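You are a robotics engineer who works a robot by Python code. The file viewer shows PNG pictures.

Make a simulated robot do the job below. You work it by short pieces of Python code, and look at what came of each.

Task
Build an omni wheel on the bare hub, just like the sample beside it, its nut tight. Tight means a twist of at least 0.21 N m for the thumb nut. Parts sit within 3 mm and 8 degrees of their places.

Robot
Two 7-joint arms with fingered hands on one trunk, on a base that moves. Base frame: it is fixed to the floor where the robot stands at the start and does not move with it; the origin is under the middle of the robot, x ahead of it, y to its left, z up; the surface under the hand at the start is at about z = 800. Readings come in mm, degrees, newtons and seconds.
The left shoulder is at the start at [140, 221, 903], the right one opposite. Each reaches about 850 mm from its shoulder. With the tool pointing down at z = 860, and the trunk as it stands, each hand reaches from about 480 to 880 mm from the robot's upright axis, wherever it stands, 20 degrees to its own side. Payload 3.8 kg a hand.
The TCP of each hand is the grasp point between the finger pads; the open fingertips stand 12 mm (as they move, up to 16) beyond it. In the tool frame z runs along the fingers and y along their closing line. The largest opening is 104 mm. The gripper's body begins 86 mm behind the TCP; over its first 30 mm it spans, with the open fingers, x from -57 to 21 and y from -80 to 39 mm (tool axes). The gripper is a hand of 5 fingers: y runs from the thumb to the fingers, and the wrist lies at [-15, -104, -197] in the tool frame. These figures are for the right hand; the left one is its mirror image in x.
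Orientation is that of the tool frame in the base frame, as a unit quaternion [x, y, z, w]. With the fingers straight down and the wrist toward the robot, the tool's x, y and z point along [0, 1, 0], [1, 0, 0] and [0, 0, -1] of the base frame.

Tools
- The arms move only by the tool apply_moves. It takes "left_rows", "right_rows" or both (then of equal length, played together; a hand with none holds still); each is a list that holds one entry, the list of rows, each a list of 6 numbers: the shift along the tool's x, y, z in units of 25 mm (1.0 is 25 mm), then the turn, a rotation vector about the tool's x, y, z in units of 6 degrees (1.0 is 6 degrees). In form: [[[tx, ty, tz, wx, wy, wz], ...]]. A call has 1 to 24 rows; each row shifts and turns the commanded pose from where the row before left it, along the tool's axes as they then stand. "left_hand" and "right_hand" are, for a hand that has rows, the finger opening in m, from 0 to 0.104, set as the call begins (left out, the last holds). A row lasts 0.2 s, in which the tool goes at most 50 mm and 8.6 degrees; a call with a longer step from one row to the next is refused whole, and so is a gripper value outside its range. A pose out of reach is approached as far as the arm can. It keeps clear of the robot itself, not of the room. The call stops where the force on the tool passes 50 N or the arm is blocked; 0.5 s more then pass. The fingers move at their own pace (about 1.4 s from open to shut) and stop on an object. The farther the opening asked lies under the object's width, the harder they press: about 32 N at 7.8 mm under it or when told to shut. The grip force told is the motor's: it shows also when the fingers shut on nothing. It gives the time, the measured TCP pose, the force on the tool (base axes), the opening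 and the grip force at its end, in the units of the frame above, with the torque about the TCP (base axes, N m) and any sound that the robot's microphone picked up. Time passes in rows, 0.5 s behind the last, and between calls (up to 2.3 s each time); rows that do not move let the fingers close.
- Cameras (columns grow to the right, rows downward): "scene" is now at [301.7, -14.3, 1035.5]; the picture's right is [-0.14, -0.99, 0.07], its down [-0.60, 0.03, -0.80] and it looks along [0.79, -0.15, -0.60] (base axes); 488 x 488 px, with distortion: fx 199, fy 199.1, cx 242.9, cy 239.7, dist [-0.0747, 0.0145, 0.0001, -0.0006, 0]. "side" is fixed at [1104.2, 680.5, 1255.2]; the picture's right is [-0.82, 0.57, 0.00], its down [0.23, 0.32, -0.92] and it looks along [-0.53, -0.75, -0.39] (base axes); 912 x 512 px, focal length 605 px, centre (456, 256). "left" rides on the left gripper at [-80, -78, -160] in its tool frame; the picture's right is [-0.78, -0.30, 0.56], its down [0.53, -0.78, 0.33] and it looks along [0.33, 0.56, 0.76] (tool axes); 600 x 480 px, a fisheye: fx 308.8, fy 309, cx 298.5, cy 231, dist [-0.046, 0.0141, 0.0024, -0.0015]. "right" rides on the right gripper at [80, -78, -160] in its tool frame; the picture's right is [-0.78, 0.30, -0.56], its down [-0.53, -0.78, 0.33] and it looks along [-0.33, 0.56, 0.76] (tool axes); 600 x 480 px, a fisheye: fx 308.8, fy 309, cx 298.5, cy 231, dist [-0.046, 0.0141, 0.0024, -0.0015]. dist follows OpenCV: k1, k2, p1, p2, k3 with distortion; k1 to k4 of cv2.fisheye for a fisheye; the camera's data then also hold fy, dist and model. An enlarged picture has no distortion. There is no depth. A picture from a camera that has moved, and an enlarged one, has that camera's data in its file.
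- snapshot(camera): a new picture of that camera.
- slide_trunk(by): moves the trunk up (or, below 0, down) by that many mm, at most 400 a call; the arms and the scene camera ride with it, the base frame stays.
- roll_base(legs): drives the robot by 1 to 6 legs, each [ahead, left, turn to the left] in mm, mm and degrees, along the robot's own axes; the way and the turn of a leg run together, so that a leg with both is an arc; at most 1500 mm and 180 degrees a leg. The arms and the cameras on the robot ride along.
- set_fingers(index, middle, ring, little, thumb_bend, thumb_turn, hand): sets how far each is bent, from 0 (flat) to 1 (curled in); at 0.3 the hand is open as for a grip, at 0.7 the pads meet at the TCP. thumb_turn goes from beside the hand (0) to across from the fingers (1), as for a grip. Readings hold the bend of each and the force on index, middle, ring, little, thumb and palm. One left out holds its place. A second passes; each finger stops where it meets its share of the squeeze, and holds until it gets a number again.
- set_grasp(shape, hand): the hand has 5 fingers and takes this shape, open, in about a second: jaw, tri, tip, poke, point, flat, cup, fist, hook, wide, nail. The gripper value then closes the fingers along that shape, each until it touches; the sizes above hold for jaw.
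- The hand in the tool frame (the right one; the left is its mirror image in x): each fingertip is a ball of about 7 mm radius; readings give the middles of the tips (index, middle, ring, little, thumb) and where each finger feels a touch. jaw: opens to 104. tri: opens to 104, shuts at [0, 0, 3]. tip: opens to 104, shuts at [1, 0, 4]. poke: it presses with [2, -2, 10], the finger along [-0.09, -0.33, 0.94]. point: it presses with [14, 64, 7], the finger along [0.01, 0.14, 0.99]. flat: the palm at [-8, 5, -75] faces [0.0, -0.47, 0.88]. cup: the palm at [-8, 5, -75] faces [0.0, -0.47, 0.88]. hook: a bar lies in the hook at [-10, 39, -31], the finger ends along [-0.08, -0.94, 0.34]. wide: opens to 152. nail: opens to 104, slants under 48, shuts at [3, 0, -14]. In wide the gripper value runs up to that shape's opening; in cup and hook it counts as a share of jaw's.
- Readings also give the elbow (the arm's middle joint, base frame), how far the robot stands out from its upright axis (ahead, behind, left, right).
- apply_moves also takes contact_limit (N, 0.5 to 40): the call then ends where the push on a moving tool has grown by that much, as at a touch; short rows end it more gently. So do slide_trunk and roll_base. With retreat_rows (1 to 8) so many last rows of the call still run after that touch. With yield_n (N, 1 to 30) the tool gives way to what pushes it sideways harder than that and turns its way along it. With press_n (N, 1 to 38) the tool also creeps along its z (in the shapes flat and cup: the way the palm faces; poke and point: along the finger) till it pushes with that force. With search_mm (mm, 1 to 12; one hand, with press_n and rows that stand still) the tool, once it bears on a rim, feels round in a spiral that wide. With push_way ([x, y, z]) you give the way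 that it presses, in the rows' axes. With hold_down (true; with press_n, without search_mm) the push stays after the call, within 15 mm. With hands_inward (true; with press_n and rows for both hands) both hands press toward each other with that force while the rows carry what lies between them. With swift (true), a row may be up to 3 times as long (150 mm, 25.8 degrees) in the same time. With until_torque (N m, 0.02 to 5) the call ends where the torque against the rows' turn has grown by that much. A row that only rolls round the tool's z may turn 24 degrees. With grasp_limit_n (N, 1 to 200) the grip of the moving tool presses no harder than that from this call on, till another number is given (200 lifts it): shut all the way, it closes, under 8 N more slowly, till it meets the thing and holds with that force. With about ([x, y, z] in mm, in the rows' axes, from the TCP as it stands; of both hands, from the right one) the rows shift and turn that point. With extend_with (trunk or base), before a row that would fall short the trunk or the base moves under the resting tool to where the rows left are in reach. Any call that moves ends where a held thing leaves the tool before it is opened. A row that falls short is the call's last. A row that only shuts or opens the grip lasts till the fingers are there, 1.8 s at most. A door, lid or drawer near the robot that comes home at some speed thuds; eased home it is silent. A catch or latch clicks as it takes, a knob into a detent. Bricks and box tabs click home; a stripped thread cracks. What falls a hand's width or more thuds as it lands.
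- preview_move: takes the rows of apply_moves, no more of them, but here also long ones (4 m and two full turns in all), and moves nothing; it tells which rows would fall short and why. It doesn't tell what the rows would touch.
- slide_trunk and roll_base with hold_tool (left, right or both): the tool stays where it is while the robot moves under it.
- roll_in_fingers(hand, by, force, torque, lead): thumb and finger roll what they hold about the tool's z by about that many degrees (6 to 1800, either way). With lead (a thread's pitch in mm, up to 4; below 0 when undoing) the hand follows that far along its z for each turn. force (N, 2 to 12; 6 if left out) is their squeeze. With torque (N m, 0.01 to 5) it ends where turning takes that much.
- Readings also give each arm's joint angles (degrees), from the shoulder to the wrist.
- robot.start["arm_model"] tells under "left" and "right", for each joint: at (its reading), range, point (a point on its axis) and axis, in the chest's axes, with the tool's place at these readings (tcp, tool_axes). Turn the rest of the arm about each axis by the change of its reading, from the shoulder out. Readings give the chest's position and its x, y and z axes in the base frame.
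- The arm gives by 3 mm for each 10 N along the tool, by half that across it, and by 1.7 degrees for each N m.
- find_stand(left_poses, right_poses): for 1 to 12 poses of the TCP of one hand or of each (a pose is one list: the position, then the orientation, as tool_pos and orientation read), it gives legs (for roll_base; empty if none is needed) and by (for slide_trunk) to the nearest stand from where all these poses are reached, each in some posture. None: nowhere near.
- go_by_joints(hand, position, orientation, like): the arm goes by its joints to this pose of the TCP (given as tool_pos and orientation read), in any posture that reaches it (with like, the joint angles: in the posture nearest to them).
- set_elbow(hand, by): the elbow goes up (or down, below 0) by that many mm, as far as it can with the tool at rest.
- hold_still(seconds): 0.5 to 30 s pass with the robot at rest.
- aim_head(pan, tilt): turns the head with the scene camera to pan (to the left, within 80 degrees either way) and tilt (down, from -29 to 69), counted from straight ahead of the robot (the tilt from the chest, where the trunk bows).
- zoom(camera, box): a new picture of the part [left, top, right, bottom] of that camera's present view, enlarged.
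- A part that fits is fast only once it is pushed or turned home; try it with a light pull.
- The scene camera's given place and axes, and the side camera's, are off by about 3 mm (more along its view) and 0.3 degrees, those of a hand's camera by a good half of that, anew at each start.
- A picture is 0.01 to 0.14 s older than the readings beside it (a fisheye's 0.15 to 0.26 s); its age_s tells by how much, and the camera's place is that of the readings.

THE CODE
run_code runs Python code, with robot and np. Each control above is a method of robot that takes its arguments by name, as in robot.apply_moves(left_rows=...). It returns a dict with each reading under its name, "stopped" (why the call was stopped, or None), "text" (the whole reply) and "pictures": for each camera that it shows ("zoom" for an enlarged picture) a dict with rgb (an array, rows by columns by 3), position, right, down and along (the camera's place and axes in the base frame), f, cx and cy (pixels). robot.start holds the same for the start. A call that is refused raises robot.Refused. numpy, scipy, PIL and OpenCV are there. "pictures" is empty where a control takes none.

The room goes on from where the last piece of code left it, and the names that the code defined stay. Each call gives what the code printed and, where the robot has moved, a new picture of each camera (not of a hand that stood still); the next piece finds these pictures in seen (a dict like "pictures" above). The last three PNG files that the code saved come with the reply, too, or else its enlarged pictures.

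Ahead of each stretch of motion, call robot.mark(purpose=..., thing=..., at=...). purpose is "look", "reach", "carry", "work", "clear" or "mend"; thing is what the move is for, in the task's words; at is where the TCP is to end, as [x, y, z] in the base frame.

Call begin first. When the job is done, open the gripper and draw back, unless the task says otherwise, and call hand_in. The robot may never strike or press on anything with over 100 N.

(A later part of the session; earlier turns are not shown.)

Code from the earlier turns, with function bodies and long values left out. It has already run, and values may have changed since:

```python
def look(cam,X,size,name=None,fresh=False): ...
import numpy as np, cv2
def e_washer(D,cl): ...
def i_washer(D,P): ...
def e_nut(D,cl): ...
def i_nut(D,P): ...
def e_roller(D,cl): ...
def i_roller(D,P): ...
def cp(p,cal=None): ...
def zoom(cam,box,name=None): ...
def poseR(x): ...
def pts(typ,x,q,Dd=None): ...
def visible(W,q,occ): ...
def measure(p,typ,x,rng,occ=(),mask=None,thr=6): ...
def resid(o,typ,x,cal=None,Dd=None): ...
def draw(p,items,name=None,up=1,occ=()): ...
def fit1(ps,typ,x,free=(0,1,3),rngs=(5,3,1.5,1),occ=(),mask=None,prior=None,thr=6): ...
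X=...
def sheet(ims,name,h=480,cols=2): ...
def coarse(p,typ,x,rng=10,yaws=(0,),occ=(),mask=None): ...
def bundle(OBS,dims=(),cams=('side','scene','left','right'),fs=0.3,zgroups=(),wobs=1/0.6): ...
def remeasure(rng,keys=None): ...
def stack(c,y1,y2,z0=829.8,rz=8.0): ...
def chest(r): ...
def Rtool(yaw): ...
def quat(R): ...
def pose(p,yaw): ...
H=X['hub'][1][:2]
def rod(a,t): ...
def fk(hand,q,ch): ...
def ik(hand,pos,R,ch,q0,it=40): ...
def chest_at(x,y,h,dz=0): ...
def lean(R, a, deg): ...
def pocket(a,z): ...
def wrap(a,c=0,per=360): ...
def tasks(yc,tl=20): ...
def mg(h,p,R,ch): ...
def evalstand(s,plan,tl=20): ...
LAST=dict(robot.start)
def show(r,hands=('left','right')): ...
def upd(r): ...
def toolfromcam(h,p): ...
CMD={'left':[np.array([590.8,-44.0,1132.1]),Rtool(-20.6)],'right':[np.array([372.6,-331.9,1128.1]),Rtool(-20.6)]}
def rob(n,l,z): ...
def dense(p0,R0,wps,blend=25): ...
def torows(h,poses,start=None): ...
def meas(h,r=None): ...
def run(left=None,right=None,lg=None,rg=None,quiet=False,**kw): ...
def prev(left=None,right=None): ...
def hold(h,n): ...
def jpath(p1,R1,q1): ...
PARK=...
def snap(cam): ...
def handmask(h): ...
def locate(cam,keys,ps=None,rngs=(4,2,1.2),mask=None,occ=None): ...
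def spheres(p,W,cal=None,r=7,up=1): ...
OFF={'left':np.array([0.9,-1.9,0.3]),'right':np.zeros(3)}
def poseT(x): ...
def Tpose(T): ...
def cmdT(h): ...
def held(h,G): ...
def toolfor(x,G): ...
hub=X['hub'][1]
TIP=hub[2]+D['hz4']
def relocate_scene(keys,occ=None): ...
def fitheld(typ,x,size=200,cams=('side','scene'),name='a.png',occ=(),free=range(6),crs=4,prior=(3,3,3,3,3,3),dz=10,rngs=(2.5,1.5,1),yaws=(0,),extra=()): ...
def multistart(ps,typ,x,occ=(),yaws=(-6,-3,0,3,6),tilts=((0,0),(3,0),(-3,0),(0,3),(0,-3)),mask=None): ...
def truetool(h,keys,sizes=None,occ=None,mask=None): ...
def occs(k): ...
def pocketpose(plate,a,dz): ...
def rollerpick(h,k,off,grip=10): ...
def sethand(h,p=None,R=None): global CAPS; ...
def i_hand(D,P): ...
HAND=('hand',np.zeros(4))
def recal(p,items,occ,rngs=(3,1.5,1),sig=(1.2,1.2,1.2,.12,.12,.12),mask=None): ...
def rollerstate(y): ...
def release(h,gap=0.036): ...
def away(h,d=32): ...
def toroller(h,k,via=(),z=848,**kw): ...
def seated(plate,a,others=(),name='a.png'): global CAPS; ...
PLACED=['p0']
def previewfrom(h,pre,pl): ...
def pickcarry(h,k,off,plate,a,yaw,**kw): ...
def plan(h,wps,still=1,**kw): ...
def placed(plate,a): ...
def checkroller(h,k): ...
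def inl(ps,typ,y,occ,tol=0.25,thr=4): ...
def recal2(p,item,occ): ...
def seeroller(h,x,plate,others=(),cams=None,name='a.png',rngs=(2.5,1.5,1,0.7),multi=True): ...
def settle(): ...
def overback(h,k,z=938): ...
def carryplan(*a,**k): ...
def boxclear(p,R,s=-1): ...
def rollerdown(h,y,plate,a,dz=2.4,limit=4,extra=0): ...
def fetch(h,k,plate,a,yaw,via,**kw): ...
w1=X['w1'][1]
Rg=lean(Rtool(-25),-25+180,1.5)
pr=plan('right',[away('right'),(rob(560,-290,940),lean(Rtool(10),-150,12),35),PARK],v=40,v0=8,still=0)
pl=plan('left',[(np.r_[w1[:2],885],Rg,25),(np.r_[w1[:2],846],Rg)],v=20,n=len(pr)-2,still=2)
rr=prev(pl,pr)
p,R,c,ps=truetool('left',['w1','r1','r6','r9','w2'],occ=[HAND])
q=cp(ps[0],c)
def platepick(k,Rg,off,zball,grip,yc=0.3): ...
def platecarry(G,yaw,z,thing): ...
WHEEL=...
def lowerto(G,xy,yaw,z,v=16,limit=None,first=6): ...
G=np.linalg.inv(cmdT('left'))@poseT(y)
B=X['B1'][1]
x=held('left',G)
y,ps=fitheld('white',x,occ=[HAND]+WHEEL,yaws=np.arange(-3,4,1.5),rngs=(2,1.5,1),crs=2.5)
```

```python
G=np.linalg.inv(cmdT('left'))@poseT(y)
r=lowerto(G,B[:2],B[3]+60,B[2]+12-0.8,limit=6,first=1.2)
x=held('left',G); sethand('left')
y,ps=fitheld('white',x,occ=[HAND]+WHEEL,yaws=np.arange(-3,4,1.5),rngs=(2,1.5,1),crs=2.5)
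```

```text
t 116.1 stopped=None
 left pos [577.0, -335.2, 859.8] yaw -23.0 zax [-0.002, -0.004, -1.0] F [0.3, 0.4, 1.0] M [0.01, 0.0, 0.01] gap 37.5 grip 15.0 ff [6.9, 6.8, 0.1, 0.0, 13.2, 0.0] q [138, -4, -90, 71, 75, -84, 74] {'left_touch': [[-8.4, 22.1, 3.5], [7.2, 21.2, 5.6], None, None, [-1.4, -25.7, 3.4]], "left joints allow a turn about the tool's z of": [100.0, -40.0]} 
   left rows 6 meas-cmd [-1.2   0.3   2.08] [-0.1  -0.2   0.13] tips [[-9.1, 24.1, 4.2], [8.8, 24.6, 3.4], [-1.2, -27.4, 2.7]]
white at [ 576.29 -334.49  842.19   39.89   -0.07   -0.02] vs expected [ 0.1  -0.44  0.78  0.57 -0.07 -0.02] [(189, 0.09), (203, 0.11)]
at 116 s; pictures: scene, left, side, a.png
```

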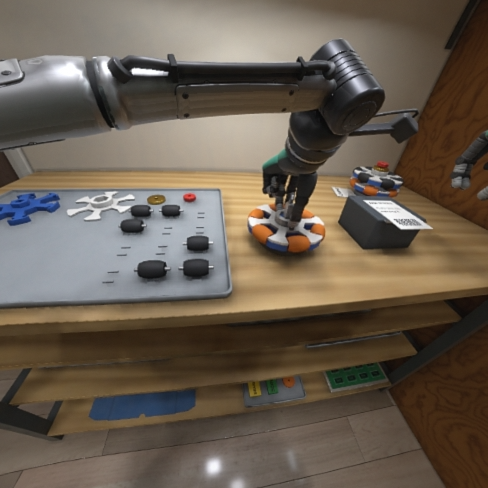

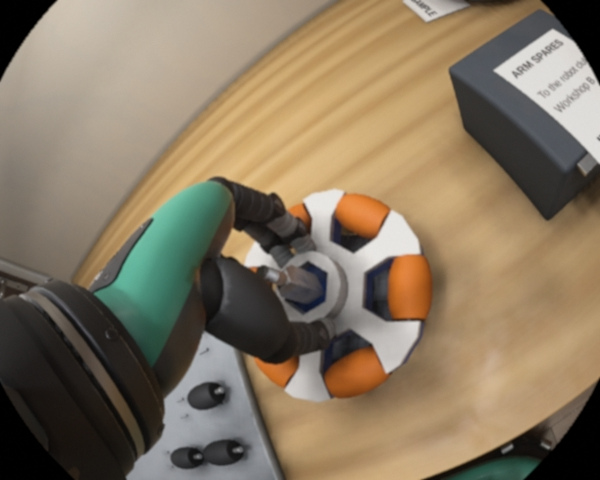

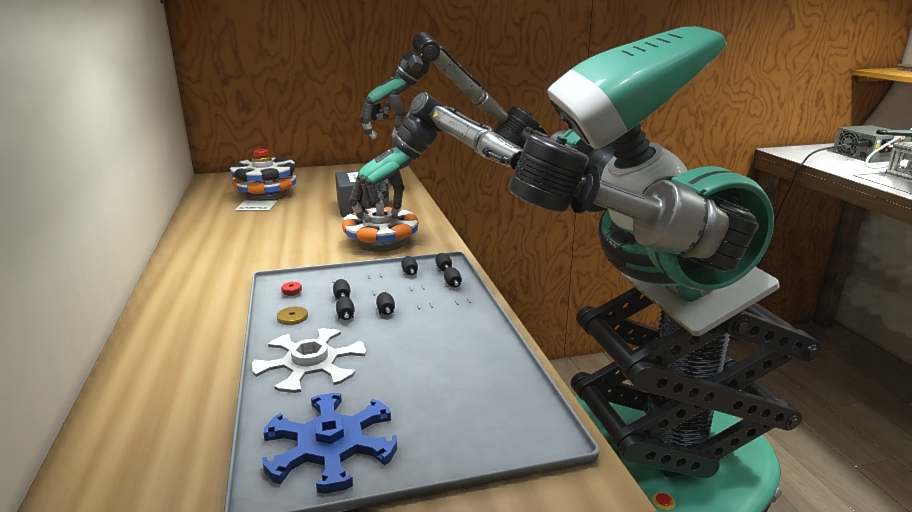

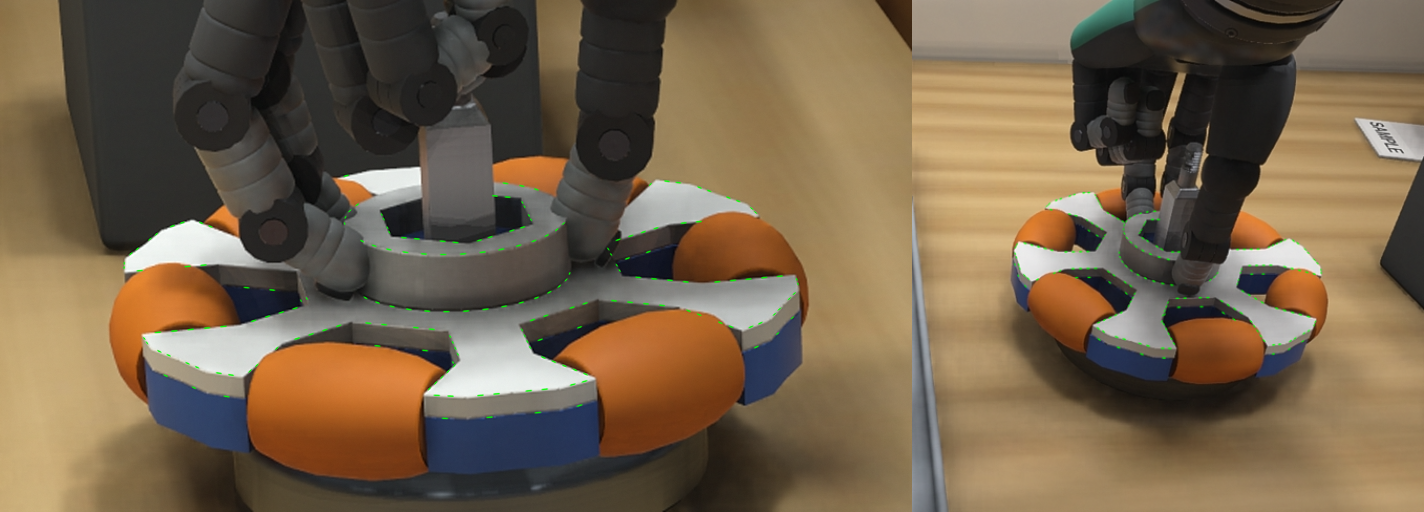

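```python
X['W1']=('white',y.copy()); del X['w1']; WHEEL.append(X['W1'])
robot.mark(purpose='clear',thing='first white cover',at=[*H.round().tolist(),930])
r=run(left=hold('left',1),lg=0.057,quiet=True); print(r['left_finger_gap'],r['left_finger forces'],r['left_force'])
b2=X['b2'][1]; Rg=lean(Rtool(b2[3]+60),b2[3]+60+180,2.0); p0,R0=CMD['left']
pl=plan('left',[(np.r_[p0[:2],945],R0,18),(np.r_[b2[:2],905],Rg,45),(np.r_[b2[:2],848],Rg)],v=44,v0=10,v1=8,still=2)
rr=prev(pl[:-1][::2]+[pl[-1]])
robot.mark(purpose='reach',thing='second blue plate',at=[*b2[:2].round().tolist(),828])
if 'every row' in rr['text']: r=run(left=pl)
sethand('left'); snap('side'); zs=look('side',b2[:3]+[0,0,10],220); yb,i=fit1([zs],'blue',coarse(zs,'blue',b2.copy(),6,occ=[HAND]),rngs=(2,1),occ=[HAND]); print(yb-b2,i)
p,R,c,ps=truetool('left',['b2','w2'],occ=[HAND])
tips=np.array(LAST['left_fingertips'])[[0,1,4]]; Wt=tips@R.T+p
zs=look('side',p+[0,0,-10],130); zt=look('left',p+[0,0,-8],105)
sheet([spheres(zs,Wt),spheres(zt,Wt,c)],'a.png',h=512)
```

```text
57.9 [0.8, 0.0, 0.0, 0.1, 0.1, 0.0] [0.6, 0.4, 0.5]
12 every row is in reach
left fingertips at the last pose, as now bent (base frame): [[945.0, 182.0, 846.0], [935.0, 196.0, 846.0], [890.0, 180.0, 904.0], [881.0, 187.0, 910.0], [883.0, 142.0, 844.0]]
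t 122.1 stopped=None
 left pos [910.8, 166.2, 847.5] yaw 39.3 zax [0.029, 0.019, -0.999] F [0.0, -0.5, -0.4] M [-0.05, -0.02, 0.02] gap 57.5 grip 0.0 ff [0.0, 0.0, 0.1, 0.0, 0.0, 0.0] q [136, 41, -101, 55, 64, -87, 72] {'left_mean force': [0.35, -0.15, -0.12], 'right_mean force': [-0.29, -0.73, -0.04], "left joints allow a turn about the tool's z of": [90.0, -30.0]} 
   left rows 22 meas-cmd [-1.75  1.08 -0.5 ] [-0.16 -0.12  0.  ] tips [[-9.1, 35.0, 3.2], [9.2, 36.0, 4.6], [-0.8, -36.9, 2.8]]
[-0.26  0.06  0.    0.01] (211, 0.04)
left true-cmd [-0.56  2.41 -0.39] [-0.06 -0.12  0.04] fit 383 0.1
at 122 s; pictures: scene, left, side, a.png
```

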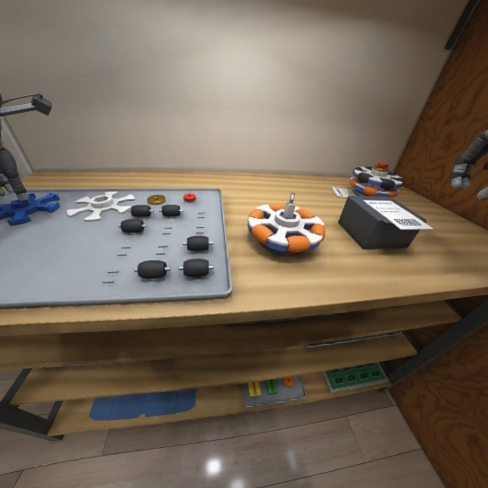

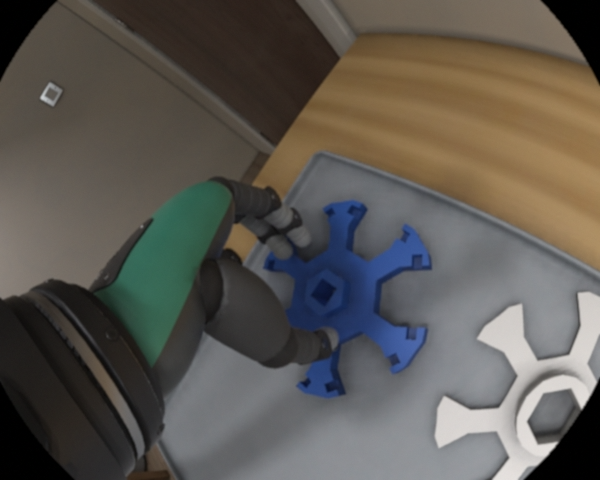

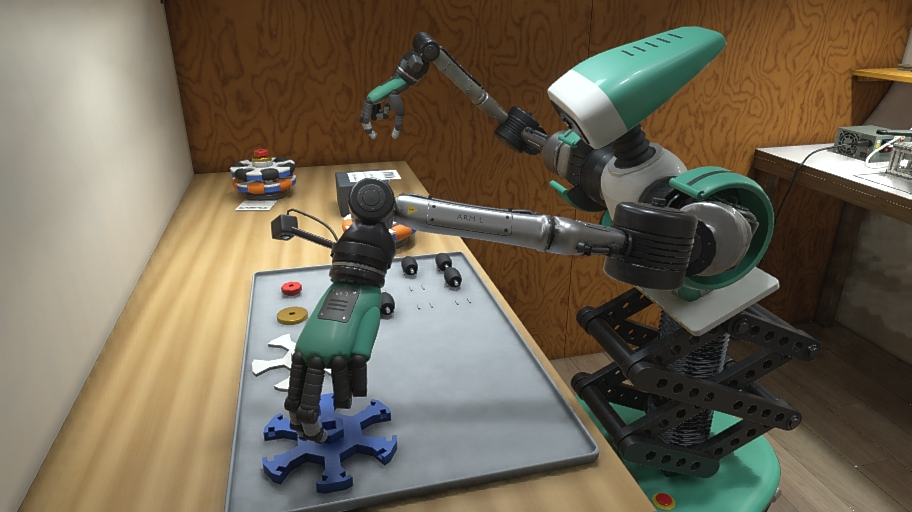

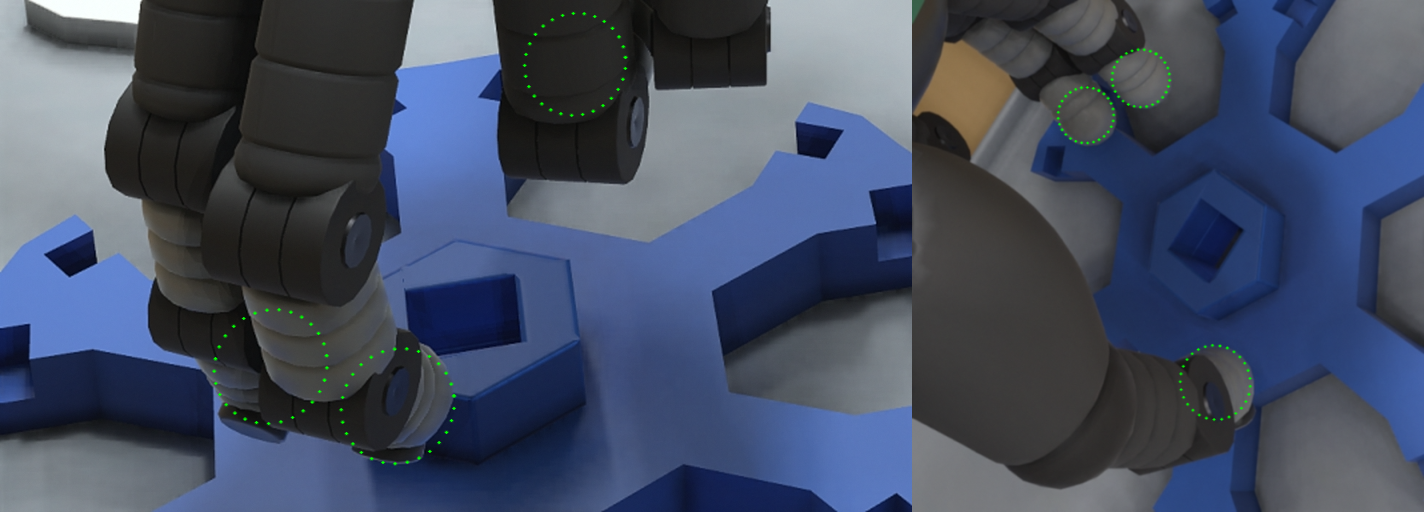

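```python
def platepick(k,Rg,off,zball,grip,yc=0.3,gap=None):
    x=X[k][1]; pg=np.r_[x[:2],x[2]+zball]-Rg@[0,yc,3.4]-off
    robot.mark(purpose='reach',thing={'white':'white cover','blue':'blue plate'}[X[k][0]],at=pg.round().tolist())
    r=run(left=plan('left',[(pg,Rg)],v=10,v0=6,v1=4,still=0),lg=gap,quiet=True); print('down F',r['left_force'],r['left_finger forces'],r['stopped'])
    if r['stopped'] or max(r['left_finger forces'])>4: return None
    r=run(left=hold('left',1),lg=0.0,grasp_limit_n=grip,quiet=True); print('grip',r['left_finger_gap'],r['left_finger forces'],r.get('left_touch'),r['left_force'])
    if min(r['left_finger forces'][4],sum(r['left_finger forces'][:2]))<grip*0.5:
        r=settle(); print('grip',r['left_finger_gap'],r['left_finger forces'],r.get('left_touch'),r['left_force'])
    return np.linalg.inv(cmdT('left'))@poseT(x)
G=platepick('b2',Rg,np.array([-0.7,2.2,-0.2]),12+8.5,16,yc=-0.5,gap=0.042)
if G is not None and LAST['left_finger forces'][4]>7:
    r=platecarry(G,hub[3]-90,TIP+10,'second blue plate')
    x=held('left',G); sethand('left')
    y,ps=fitheld('blue',x,occ=[HAND],yaws=np.arange(-10,11,2),rngs=(3,2,1.5,1))
```

```text
down F [0.3, 0.0, -0.3] [0.1, 0.1, 0.0, 0.0, 0.0, 0.0] None
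grip 27.3 [3.4, 2.5, 0.0, 0.0, 7.0, 0.1] [[-8.1, 15.4, 4.4], [9.3, 15.5, 3.4], None, None, [-1.4, -15.1, 4.4]] [-0.1, 0.1, 0.7]
grip 25.8 [7.5, 6.9, 0.0, 0.0, 15.6, 0.1] [[-7.3, 14.9, 4.6], [9.3, 14.0, 2.8], None, None, [-0.3, -14.7, 2.7]] [-0.2, -0.5, 0.2]
13 every row is in reach
left fingertips at the last pose, as now bent (base frame): [[578.0, -355.0, 936.0], [592.0, -344.0, 937.0], [586.0, -312.0, 1000.0], [594.0, -304.0, 1006.0], [560.0, -319.0, 936.0]]
t 130.0 stopped=None
 left pos [572.8, -334.9, 941.8] yaw -50.4 zax [0.022, -0.026, -0.999] F [-0.5, 0.7, -0.5] M [0.01, -0.02, 0.01] gap 25.1 grip 15.6 ff [7.6, 6.6, 0.1, 0.1, 14.2, 0.0] q [143, 1, -82, 69, 86, -77, 42] {'left_mean force': [0.57, 0.22, -1.44], 'left_touch': [[-7.5, 14.6, 3.7], [9.1, 14.9, 3.0], None, None, [0.2, -15.8, 2.9]], 'right_mean force': [-0.31, 0.27, 0.99], "left joints allow a turn about the tool's z of": [70.0, -40.0]} 
   left rows 25 meas-cmd [-1.    0.55  2.05] [0.05 0.01 0.13] tips [[-9.0, 18.9, 4.2], [9.1, 18.8, 3.1], [0.1, -20.0, 3.9]]
blue at [ 572.99 -333.73  916.64 -109.31    0.7    -1.2 ] vs expected [-2.76  0.72  1.    1.2   0.7  -1.2 ] [(203, 0.07), (225, 0.09)]
at 130 s; pictures: scene, left, side, a.png
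```

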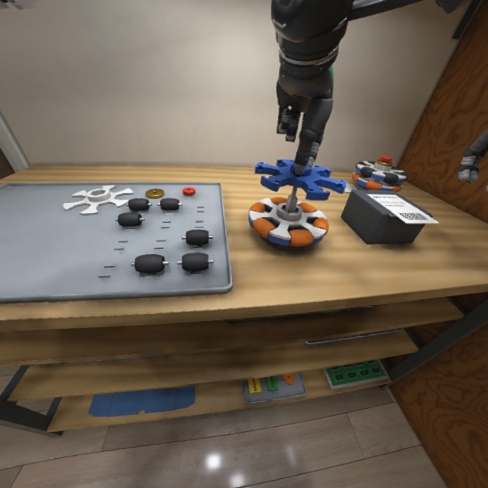

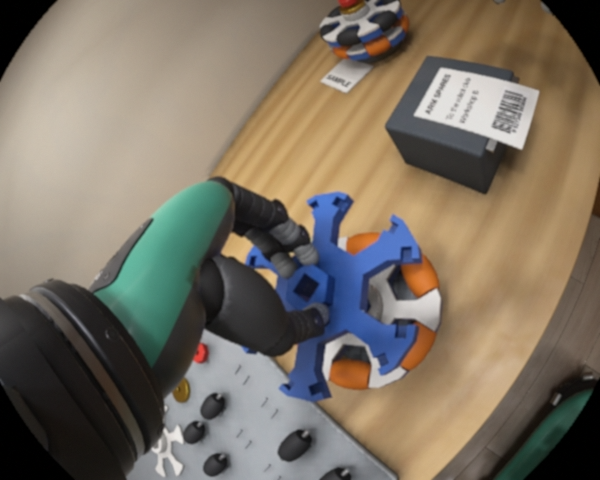

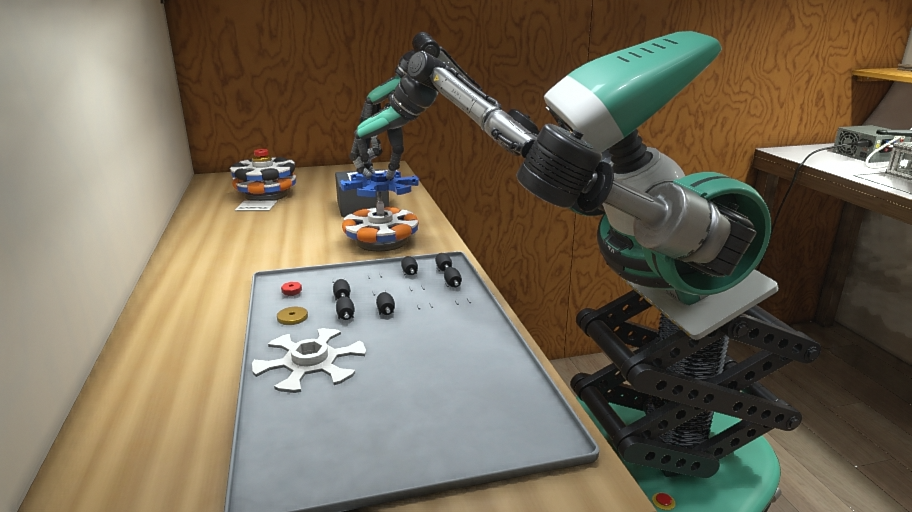

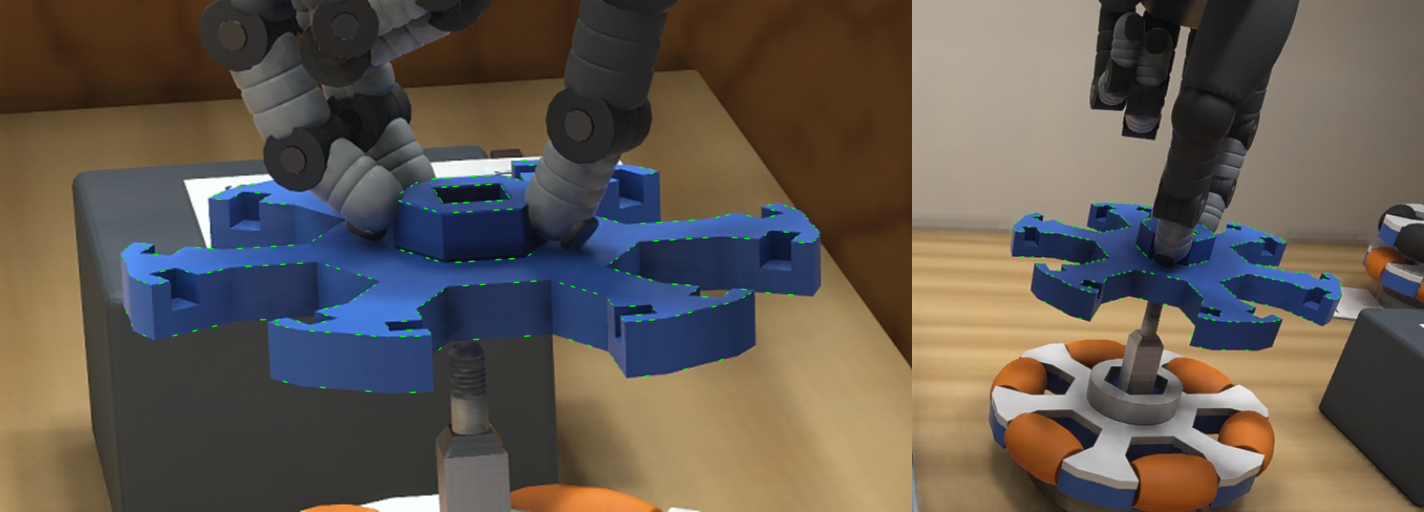

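```python
relocate_scene(['W1','w2','r2','r5','r10'],occ=WHEEL[:-1]+[('blue',y),HAND])
ps2=[look('side',hub[:3]+[0,0,50],200),look('scene',hub[:3]+[0,0,50],220)]
print('hub',fit1(ps2,'hub',hub,rngs=(1.5,1),occ=WHEEL[1:]+[('blue',y)])[0]-hub,'W1',fit1(ps2[:1],*X['W1'],rngs=(1.5,1),occ=WHEEL+[('blue',y)])[0]-X['W1'][1])
y,ps=fitheld('blue',y,occ=[HAND],crs=0,rngs=(1.5,1),name=None)
G=np.linalg.inv(cmdT('left'))@poseT(y); HX=H+[0.2,0.1]
r=lowerto(G,HX,hub[3]-90,890.5,v=10,first=5)
x=held('left',G); sethand('left')
y,ps=fitheld('blue',x,occ=[HAND]+WHEEL,yaws=np.arange(-3,4,1.5),rngs=(2,1.5,1),crs=2.5)
```

```text
scene cal [-1.24  1.42  6.18  0.23  0.2   0.1 ] change [ 0.21 -0.42  0.1   0.03  0.03  0.01] [('W1', 0.09), ('w2', 0.1), ('r2', 0.32), ('r5', 0.26), ('r10', 0.35)]
hub [0.13 0.29 0.   0.26] W1 [-0.19  0.26  0.   -0.12  0.    0.  ]
blue at [ 573.16 -333.65  916.74 -109.28    0.68   -1.14] vs expected [ 0.16  0.08  0.1   0.03 -0.01  0.06] [(204, 0.06), (223, 0.08)]
t 131.6 stopped=None
 left pos [575.3, -335.7, 915.2] yaw -51.8 zax [0.003, -0.039, -0.999] F [0.3, -0.2, -0.5] M [-0.02, -0.06, -0.03] gap 25.1 grip 15.7 ff [8.3, 6.1, 0.0, 0.0, 14.4, 0.0] q [140, 3, -84, 72, 85, -73, 42] {'left_mean force': [-0.02, -0.11, -1.2], 'left_touch': [[-7.7, 15.1, 3.6], [8.3, 14.3, 2.8], None, None, [-0.8, -14.7, 3.3]], 'right_mean force': [0.02, 0.28, -0.02], "left joints allow a turn about the tool's z of": [70.0, -50.0]} 
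   left rows 5 meas-cmd [-1.72  0.2   1.68] [-0.02 -0.09 -0.12] tips [[-8.6, 18.5, 4.7], [8.9, 20.1, 3.3], [0.1, -20.0, 3.9]]
blue at [ 576.73 -334.77  889.89 -111.31   -0.3     0.3 ] vs expected [ 0.77 -0.42 -0.61 -0.81 -0.3   0.3 ] [(211, 0.17), (225, 0.14)]
at 132 s; pictures: scene, left, side, a.png
```

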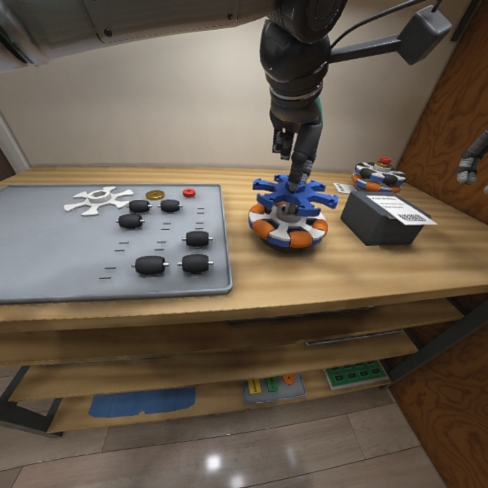

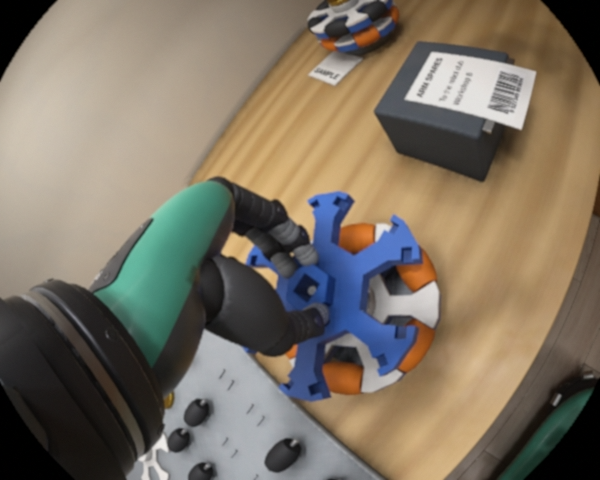

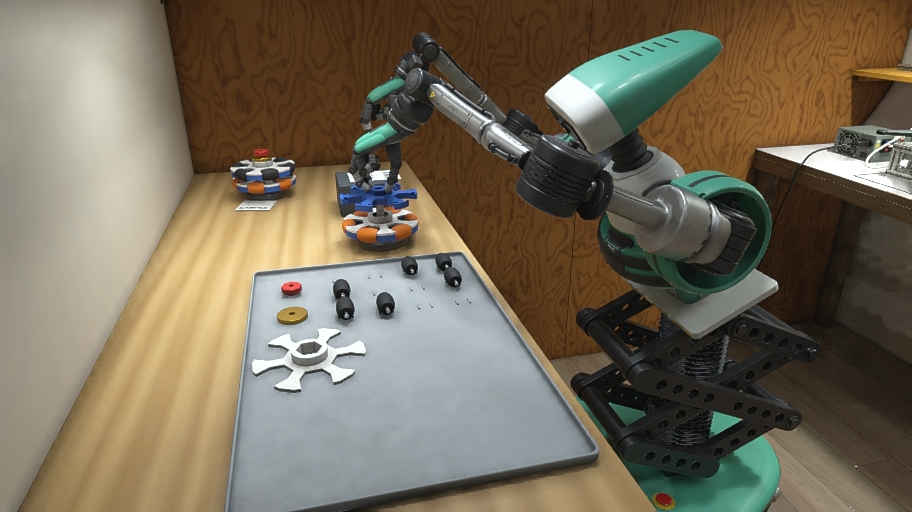

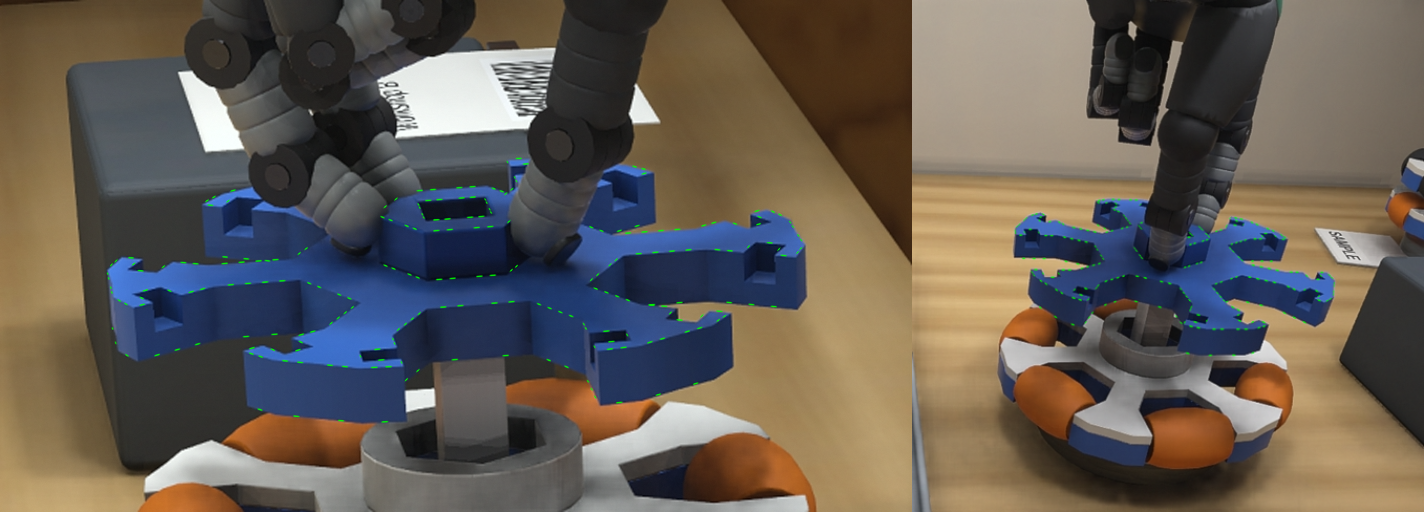

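```python
G=np.linalg.inv(cmdT('left'))@poseT(y)
r=lowerto(G,HX,hub[3]-90,B[2]+30-0.7,limit=7,first=1.8)
x=held('left',G); sethand('left')
y,ps=fitheld('blue',x,occ=[HAND]+WHEEL,yaws=np.arange(-3,4,1.5),rngs=(2,1.5,1),crs=2.5)
```

```text
t 133.5 stopped=None
 left pos [576.2, -335.3, 886.0] yaw -50.8 zax [0.011, -0.03, -0.999] F [0.4, -0.1, 0.6] M [-0.02, 0.02, 0.0] gap 25.1 grip 16.2 ff [8.7, 6.4, 0.0, 0.0, 14.4, 0.0] q [138, 4, -86, 76, 82, -72, 46] {'left_touch': [[-7.4, 15.1, 4.5], [9.0, 15.3, 2.8], None, None, [0.1, -14.8, 3.1]], "left joints allow a turn about the tool's z of": [80.0, -60.0]} 
   left rows 9 meas-cmd [0.06 0.3  2.86] [ 0.19 -0.2   0.06] tips [[-8.6, 18.5, 4.7], [8.9, 20.1, 3.3], [0.1, -20.0, 3.9]]
blue at [ 575.86 -334.34  860.34 -110.62   -0.      0.02] vs expected [-0.09  0.01  0.82 -0.11 -0.    0.02] [(211, 0.09), (225, 0.09)]
at 134 s; pictures: scene, left, side, a.png
```

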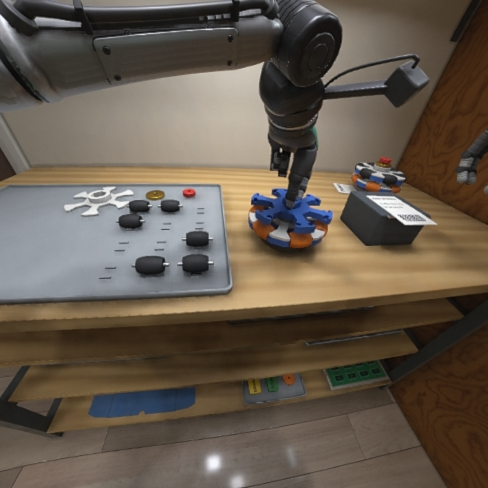

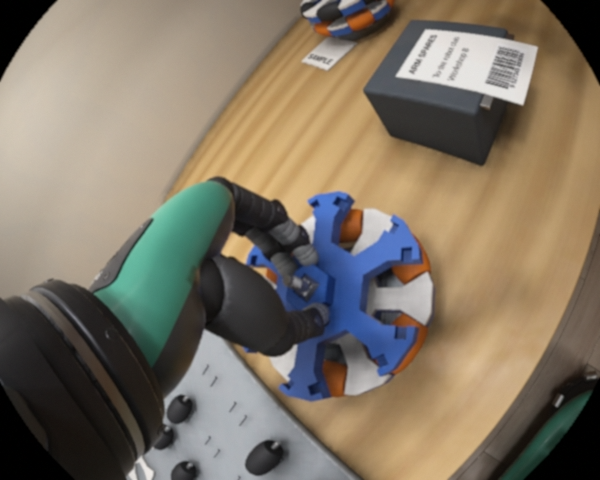

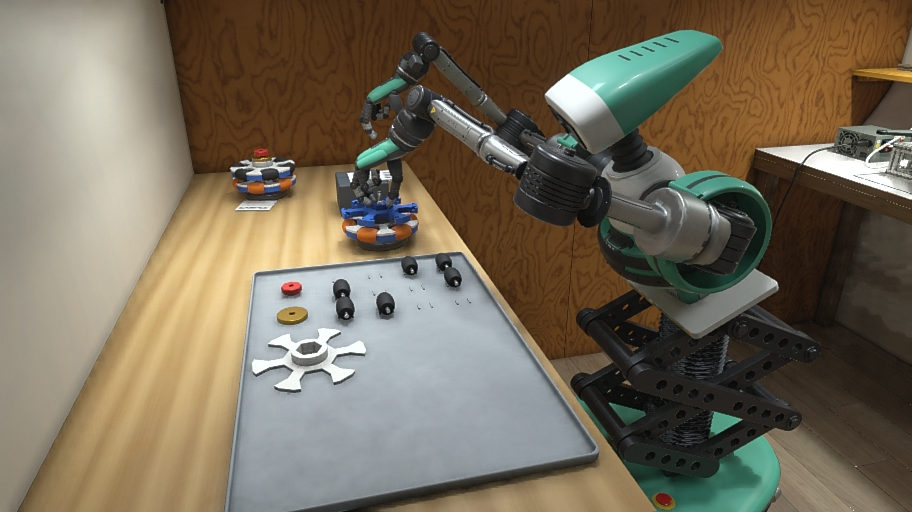

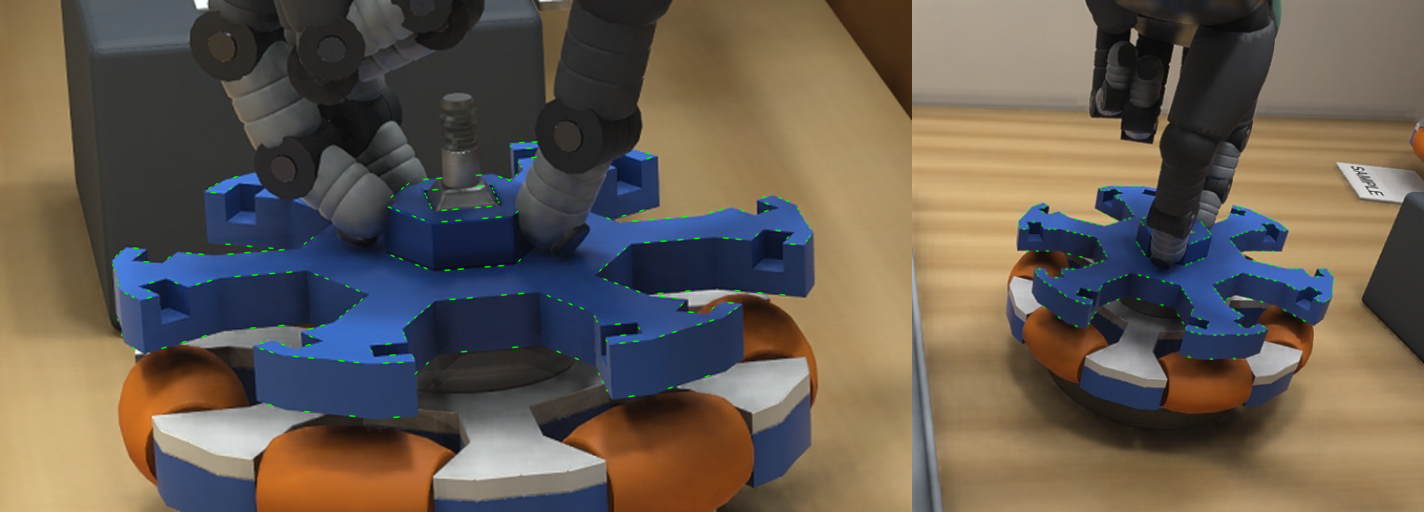

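```python
X['B2']=('blue',y.copy()); del X['b2']; LOWER=[X['B1'],X['W1']]+[X[k] for k in PLACED]; UP=[]
def placed(plate,a):
    t,a=pocketpose(plate,a,0); k='p%d'%len(PLACED); X[k]=('roller',np.r_[t,a,0,0]); PLACED.append(k); UP.append(X[k])
robot.mark(purpose='clear',thing='second blue plate',at=[*H.round().tolist(),935])
r=run(left=hold('left',1),lg=0.037,quiet=True); print(r['left_finger_gap'],r['left_finger forces'],r['left_force'])
p0,R0=CMD['left']; OFF['left']=np.array([-0.8,0,0.8])
x=fetch('left','r9','B2',69.5,-110,[(np.r_[p0[:2],945],R0,18)])
if x is not None: y=seeroller('left',x,'B2',UP)
```

```text
37.3 [0.0, 0.1, 0.1, 0.0, 1.0, 0.0] [0.1, 0.5, 0.3]
15 every row is in reach
left fingertips at the last pose, as now bent (base frame): [[794.0, -102.0, 844.0], [800.0, -86.0, 844.0], [777.0, -61.0, 914.0], [780.0, -50.0, 919.0], [748.0, -76.0, 845.0]]
hover None [-1.0, 0.2, 0.5] 37.9 [-1.57  0.87 -0.1 ]
left true-cmd [-1.62  0.97  1.66] [-0.13 -0.29 -0.14] fit 249 0.15
r9 seen by hand camera off by [-0.    0.11  0.    0.23] (46, 0.11)
21 every row is in reach
left fingertips at the last pose, as now bent (base frame): [[580.0, -296.0, 900.0], [595.0, -303.0, 901.0], [630.0, -255.0, 939.0], [643.0, -256.0, 943.0], [604.0, -255.0, 878.0]]
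down F [-0.5, 0.9, 0.9] [0.1, 0.0, 0.1, 0.0, 0.0, 0.0] None
grip 24.5 [5.0, 3.8, 0.1, 0.0, 8.2, 0.0] [[-8.3, 12.0, 4.3], [8.8, 12.7, 2.8], None, None, [-0.2, -13.7, 1.7]]
t 144.8 stopped=None
 left pos [596.3, -275.4, 892.8] yaw -110.5 zax [-0.16, -0.424, -0.892] F [-0.2, -0.9, -0.6] M [0.03, 0.02, 0.07] gap 23.6 grip 10.2 ff [4.8, 3.6, 0.0, 0.0, 8.5, 0.0] q [115, 23, -66, 78, 122, -60, -41] {'left_mean force': [-0.41, -0.38, -0.32], 'left_touch': [[-8.0, 13.2, 4.1], [8.0, 12.8, 3.5], None, None, [0.2, -13.9, 2.8]], 'right_mean force': [-0.13, -0.03, -0.17], "left joints allow a turn about the tool's z of": [60.0, -190.0]} 
   left rows 20 meas-cmd [-0.75  1.74 -0.07] [0.09 0.04 0.11] tips [[-8.9, 18.4, 4.3], [8.2, 18.2, 2.7], [-0.7, -19.2, 2.9]]
  side 174 0.04  scene 179 0.06  left 132 0.12
 roller off (radial,axial,up) [0.03 2.21 0.96] yaw -0.30 slope -1.00 [34, 40, 20] [94, 94, 94, 94]
at 145 s; pictures: scene, left, side, a.png
```

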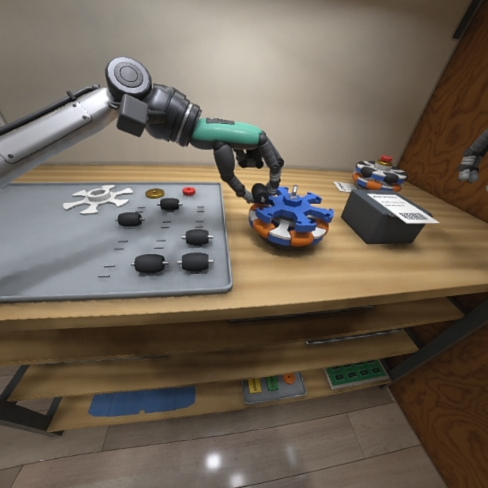

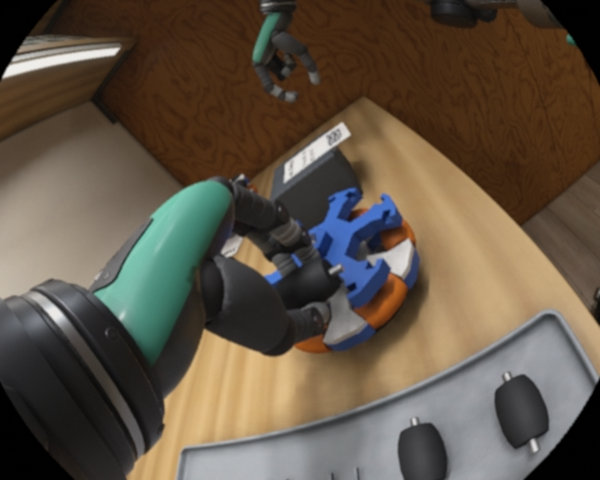

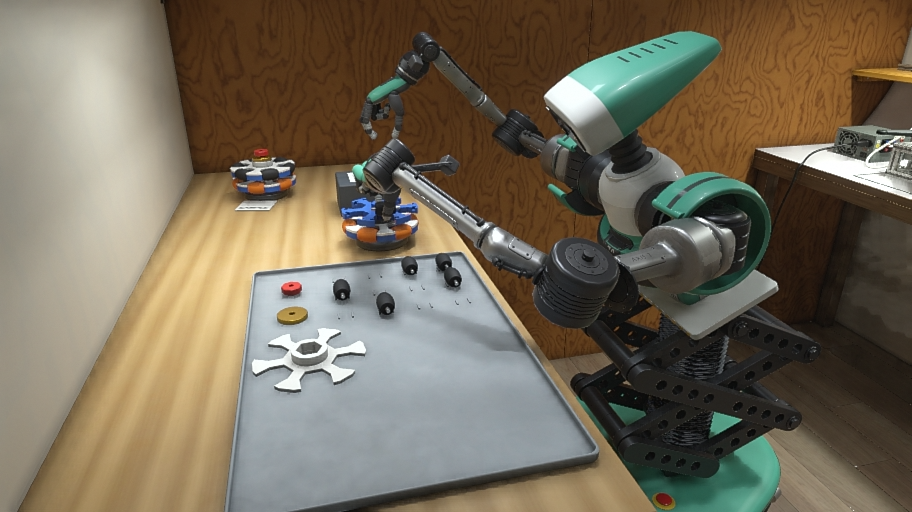

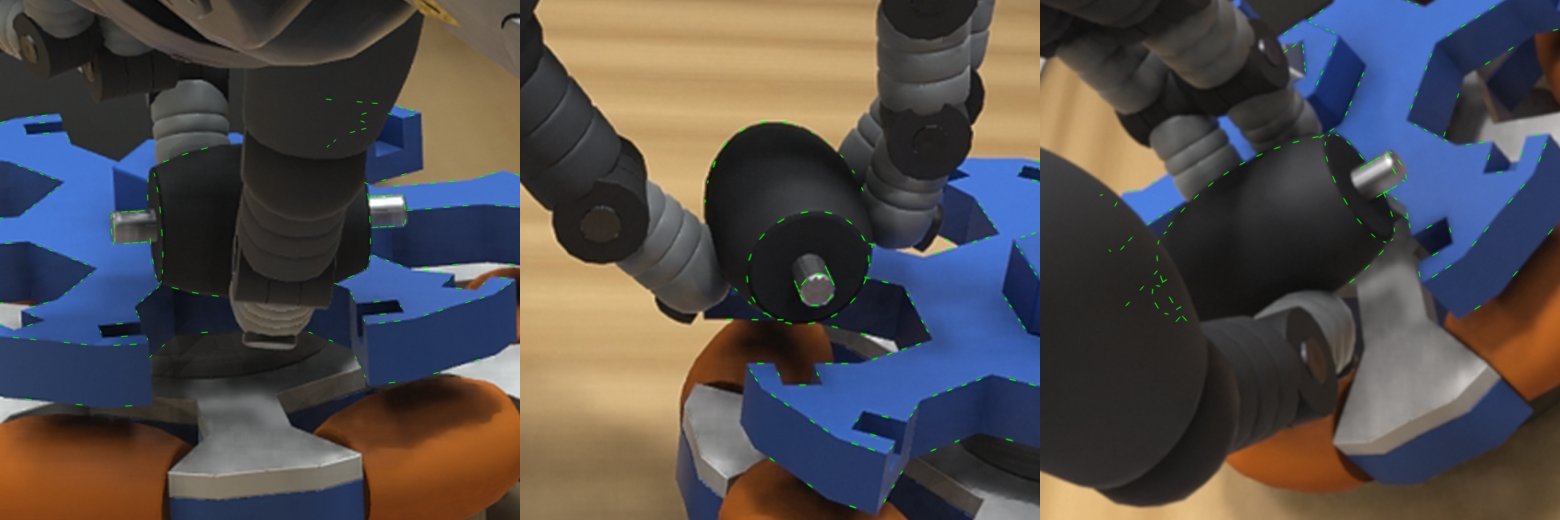

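```python
x,r=rollerdown('left',y,'B2',69.5)
y=seeroller('left',x,'B2',UP,rngs=(1.5,1,0.7))
```

```text
down: stopped None F [-0.4, -0.3, -0.4] ff [5.2, 3.1, 0.1, 0.1, 8.8, 0.1] meas-cmd [-2.35  1.94 -0.67]
  side 107 0.05  scene 166 0.06  left 142 0.13
 roller off (radial,axial,up) [-0.29  0.42 -0.62] yaw 0.46 slope 1.19 [18, 31, 8] [57, 57, 39, 57]
at 146 s; pictures: scene, left, side, a.png
```

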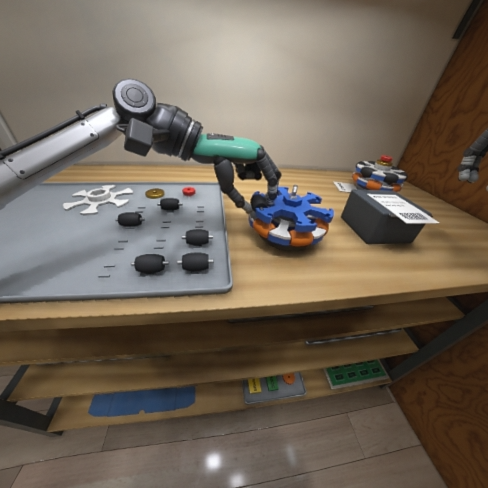

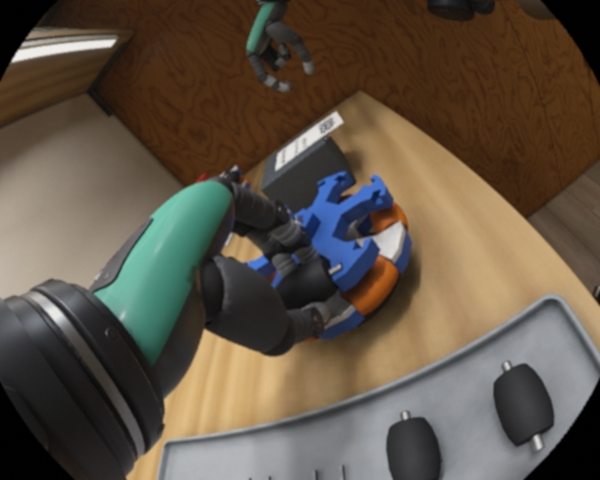

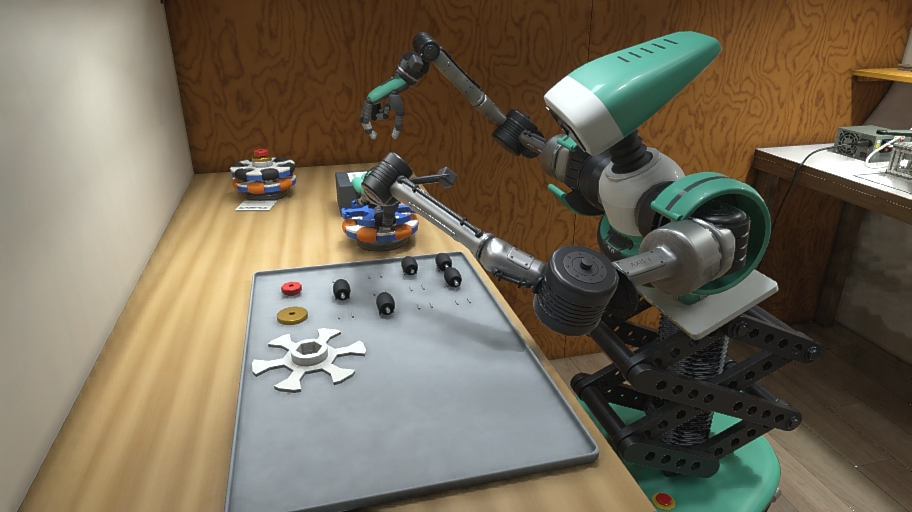

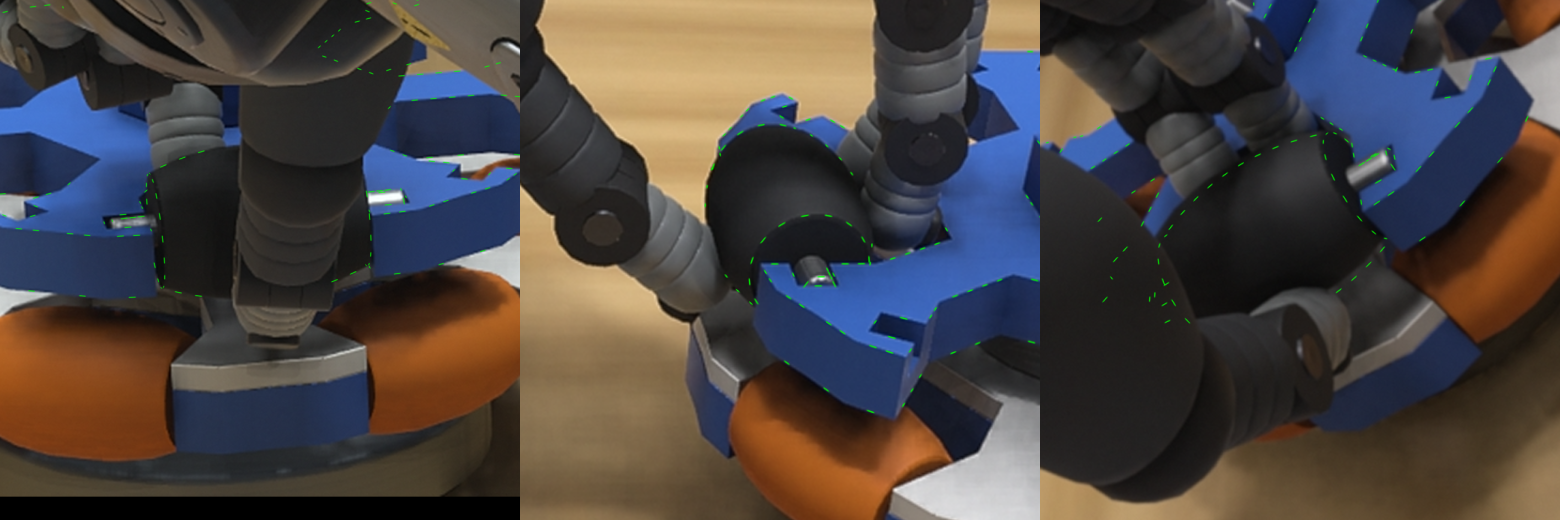

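```python
release('left'); placed('B2',69.5)
x=fetch('left','r6','B2',129.5,-50,[away('left')])
if x is not None: y=seeroller('left',x,'B2',UP)
```

```text
open 37.6 F [0.4, -0.6, 0.2] ff [0.0, 0.3, 0.0, 0.0, 0.0, 0.1] None
19 every row is in reach
left fingertips at the last pose, as now bent (base frame): [[735.0, -81.0, 844.0], [742.0, -65.0, 845.0], [718.0, -39.0, 906.0], [721.0, -27.0, 912.0], [691.0, -55.0, 845.0]]
hover None [-0.1, -0.4, 0.2] 37.2 [-0.74  2.48 -0.1 ]
left true-cmd [ 0.37  2.04 -0.82] [ 0.04 -0.05 -0.06] fit 263 0.16
r6 seen by hand camera off by [0.03 0.12 0.   0.31] (44, 0.11)
15 every row is in reach
left fingertips at the last pose, as now bent (base frame): [[542.0, -311.0, 900.0], [555.0, -299.0, 901.0], [533.0, -247.0, 938.0], [539.0, -236.0, 944.0], [520.0, -270.0, 878.0]]
down F [0.3, -0.5, 0.3] [0.1, 0.0, 0.0, 0.1, 0.1, 0.1] None
grip 22.5 [5.7, 4.5, 0.0, 0.0, 9.2, 0.2] [[-9.0, 12.5, 4.0], [7.4, 12.2, 4.2], None, None, [0.4, -13.8, 3.1]]
t 157.4 stopped=None
 left pos [533.0, -286.2, 889.9] yaw -50.3 zax [0.285, -0.35, -0.892] F [-0.3, 0.3, -0.5] M [-0.01, -0.01, 0.03] gap 22.4 grip 9.7 ff [5.2, 4.0, 0.1, 0.0, 9.2, 0.0] q [141, 23, -90, 116, 52, -65, 78] {'left_mean force': [0.14, -0.33, -0.24], 'left_touch': [[-8.2, 12.5, 4.5], [8.2, 12.9, 3.7], None, None, [-0.6, -13.9, 3.1]], 'right_mean force': [-0.34, 0.0, -0.06], "left joints allow a turn about the tool's z of": [200.0, -120.0]} 
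   left rows 14 meas-cmd [-1.95  1.53 -2.47] [-0.01  0.26  0.23] tips [[-8.2, 18.4, 4.6], [8.2, 17.7, 3.3], [-0.3, -18.1, 3.1]]
  side 185 0.14  scene 124 0.05  left 135 0.09
 roller off (radial,axial,up) [ 1.03  4.27 -0.08] yaw -0.04 slope 0.56 [27, 13, 22] [41, 62]
at 157 s; pictures: scene, left, side, a.png
```

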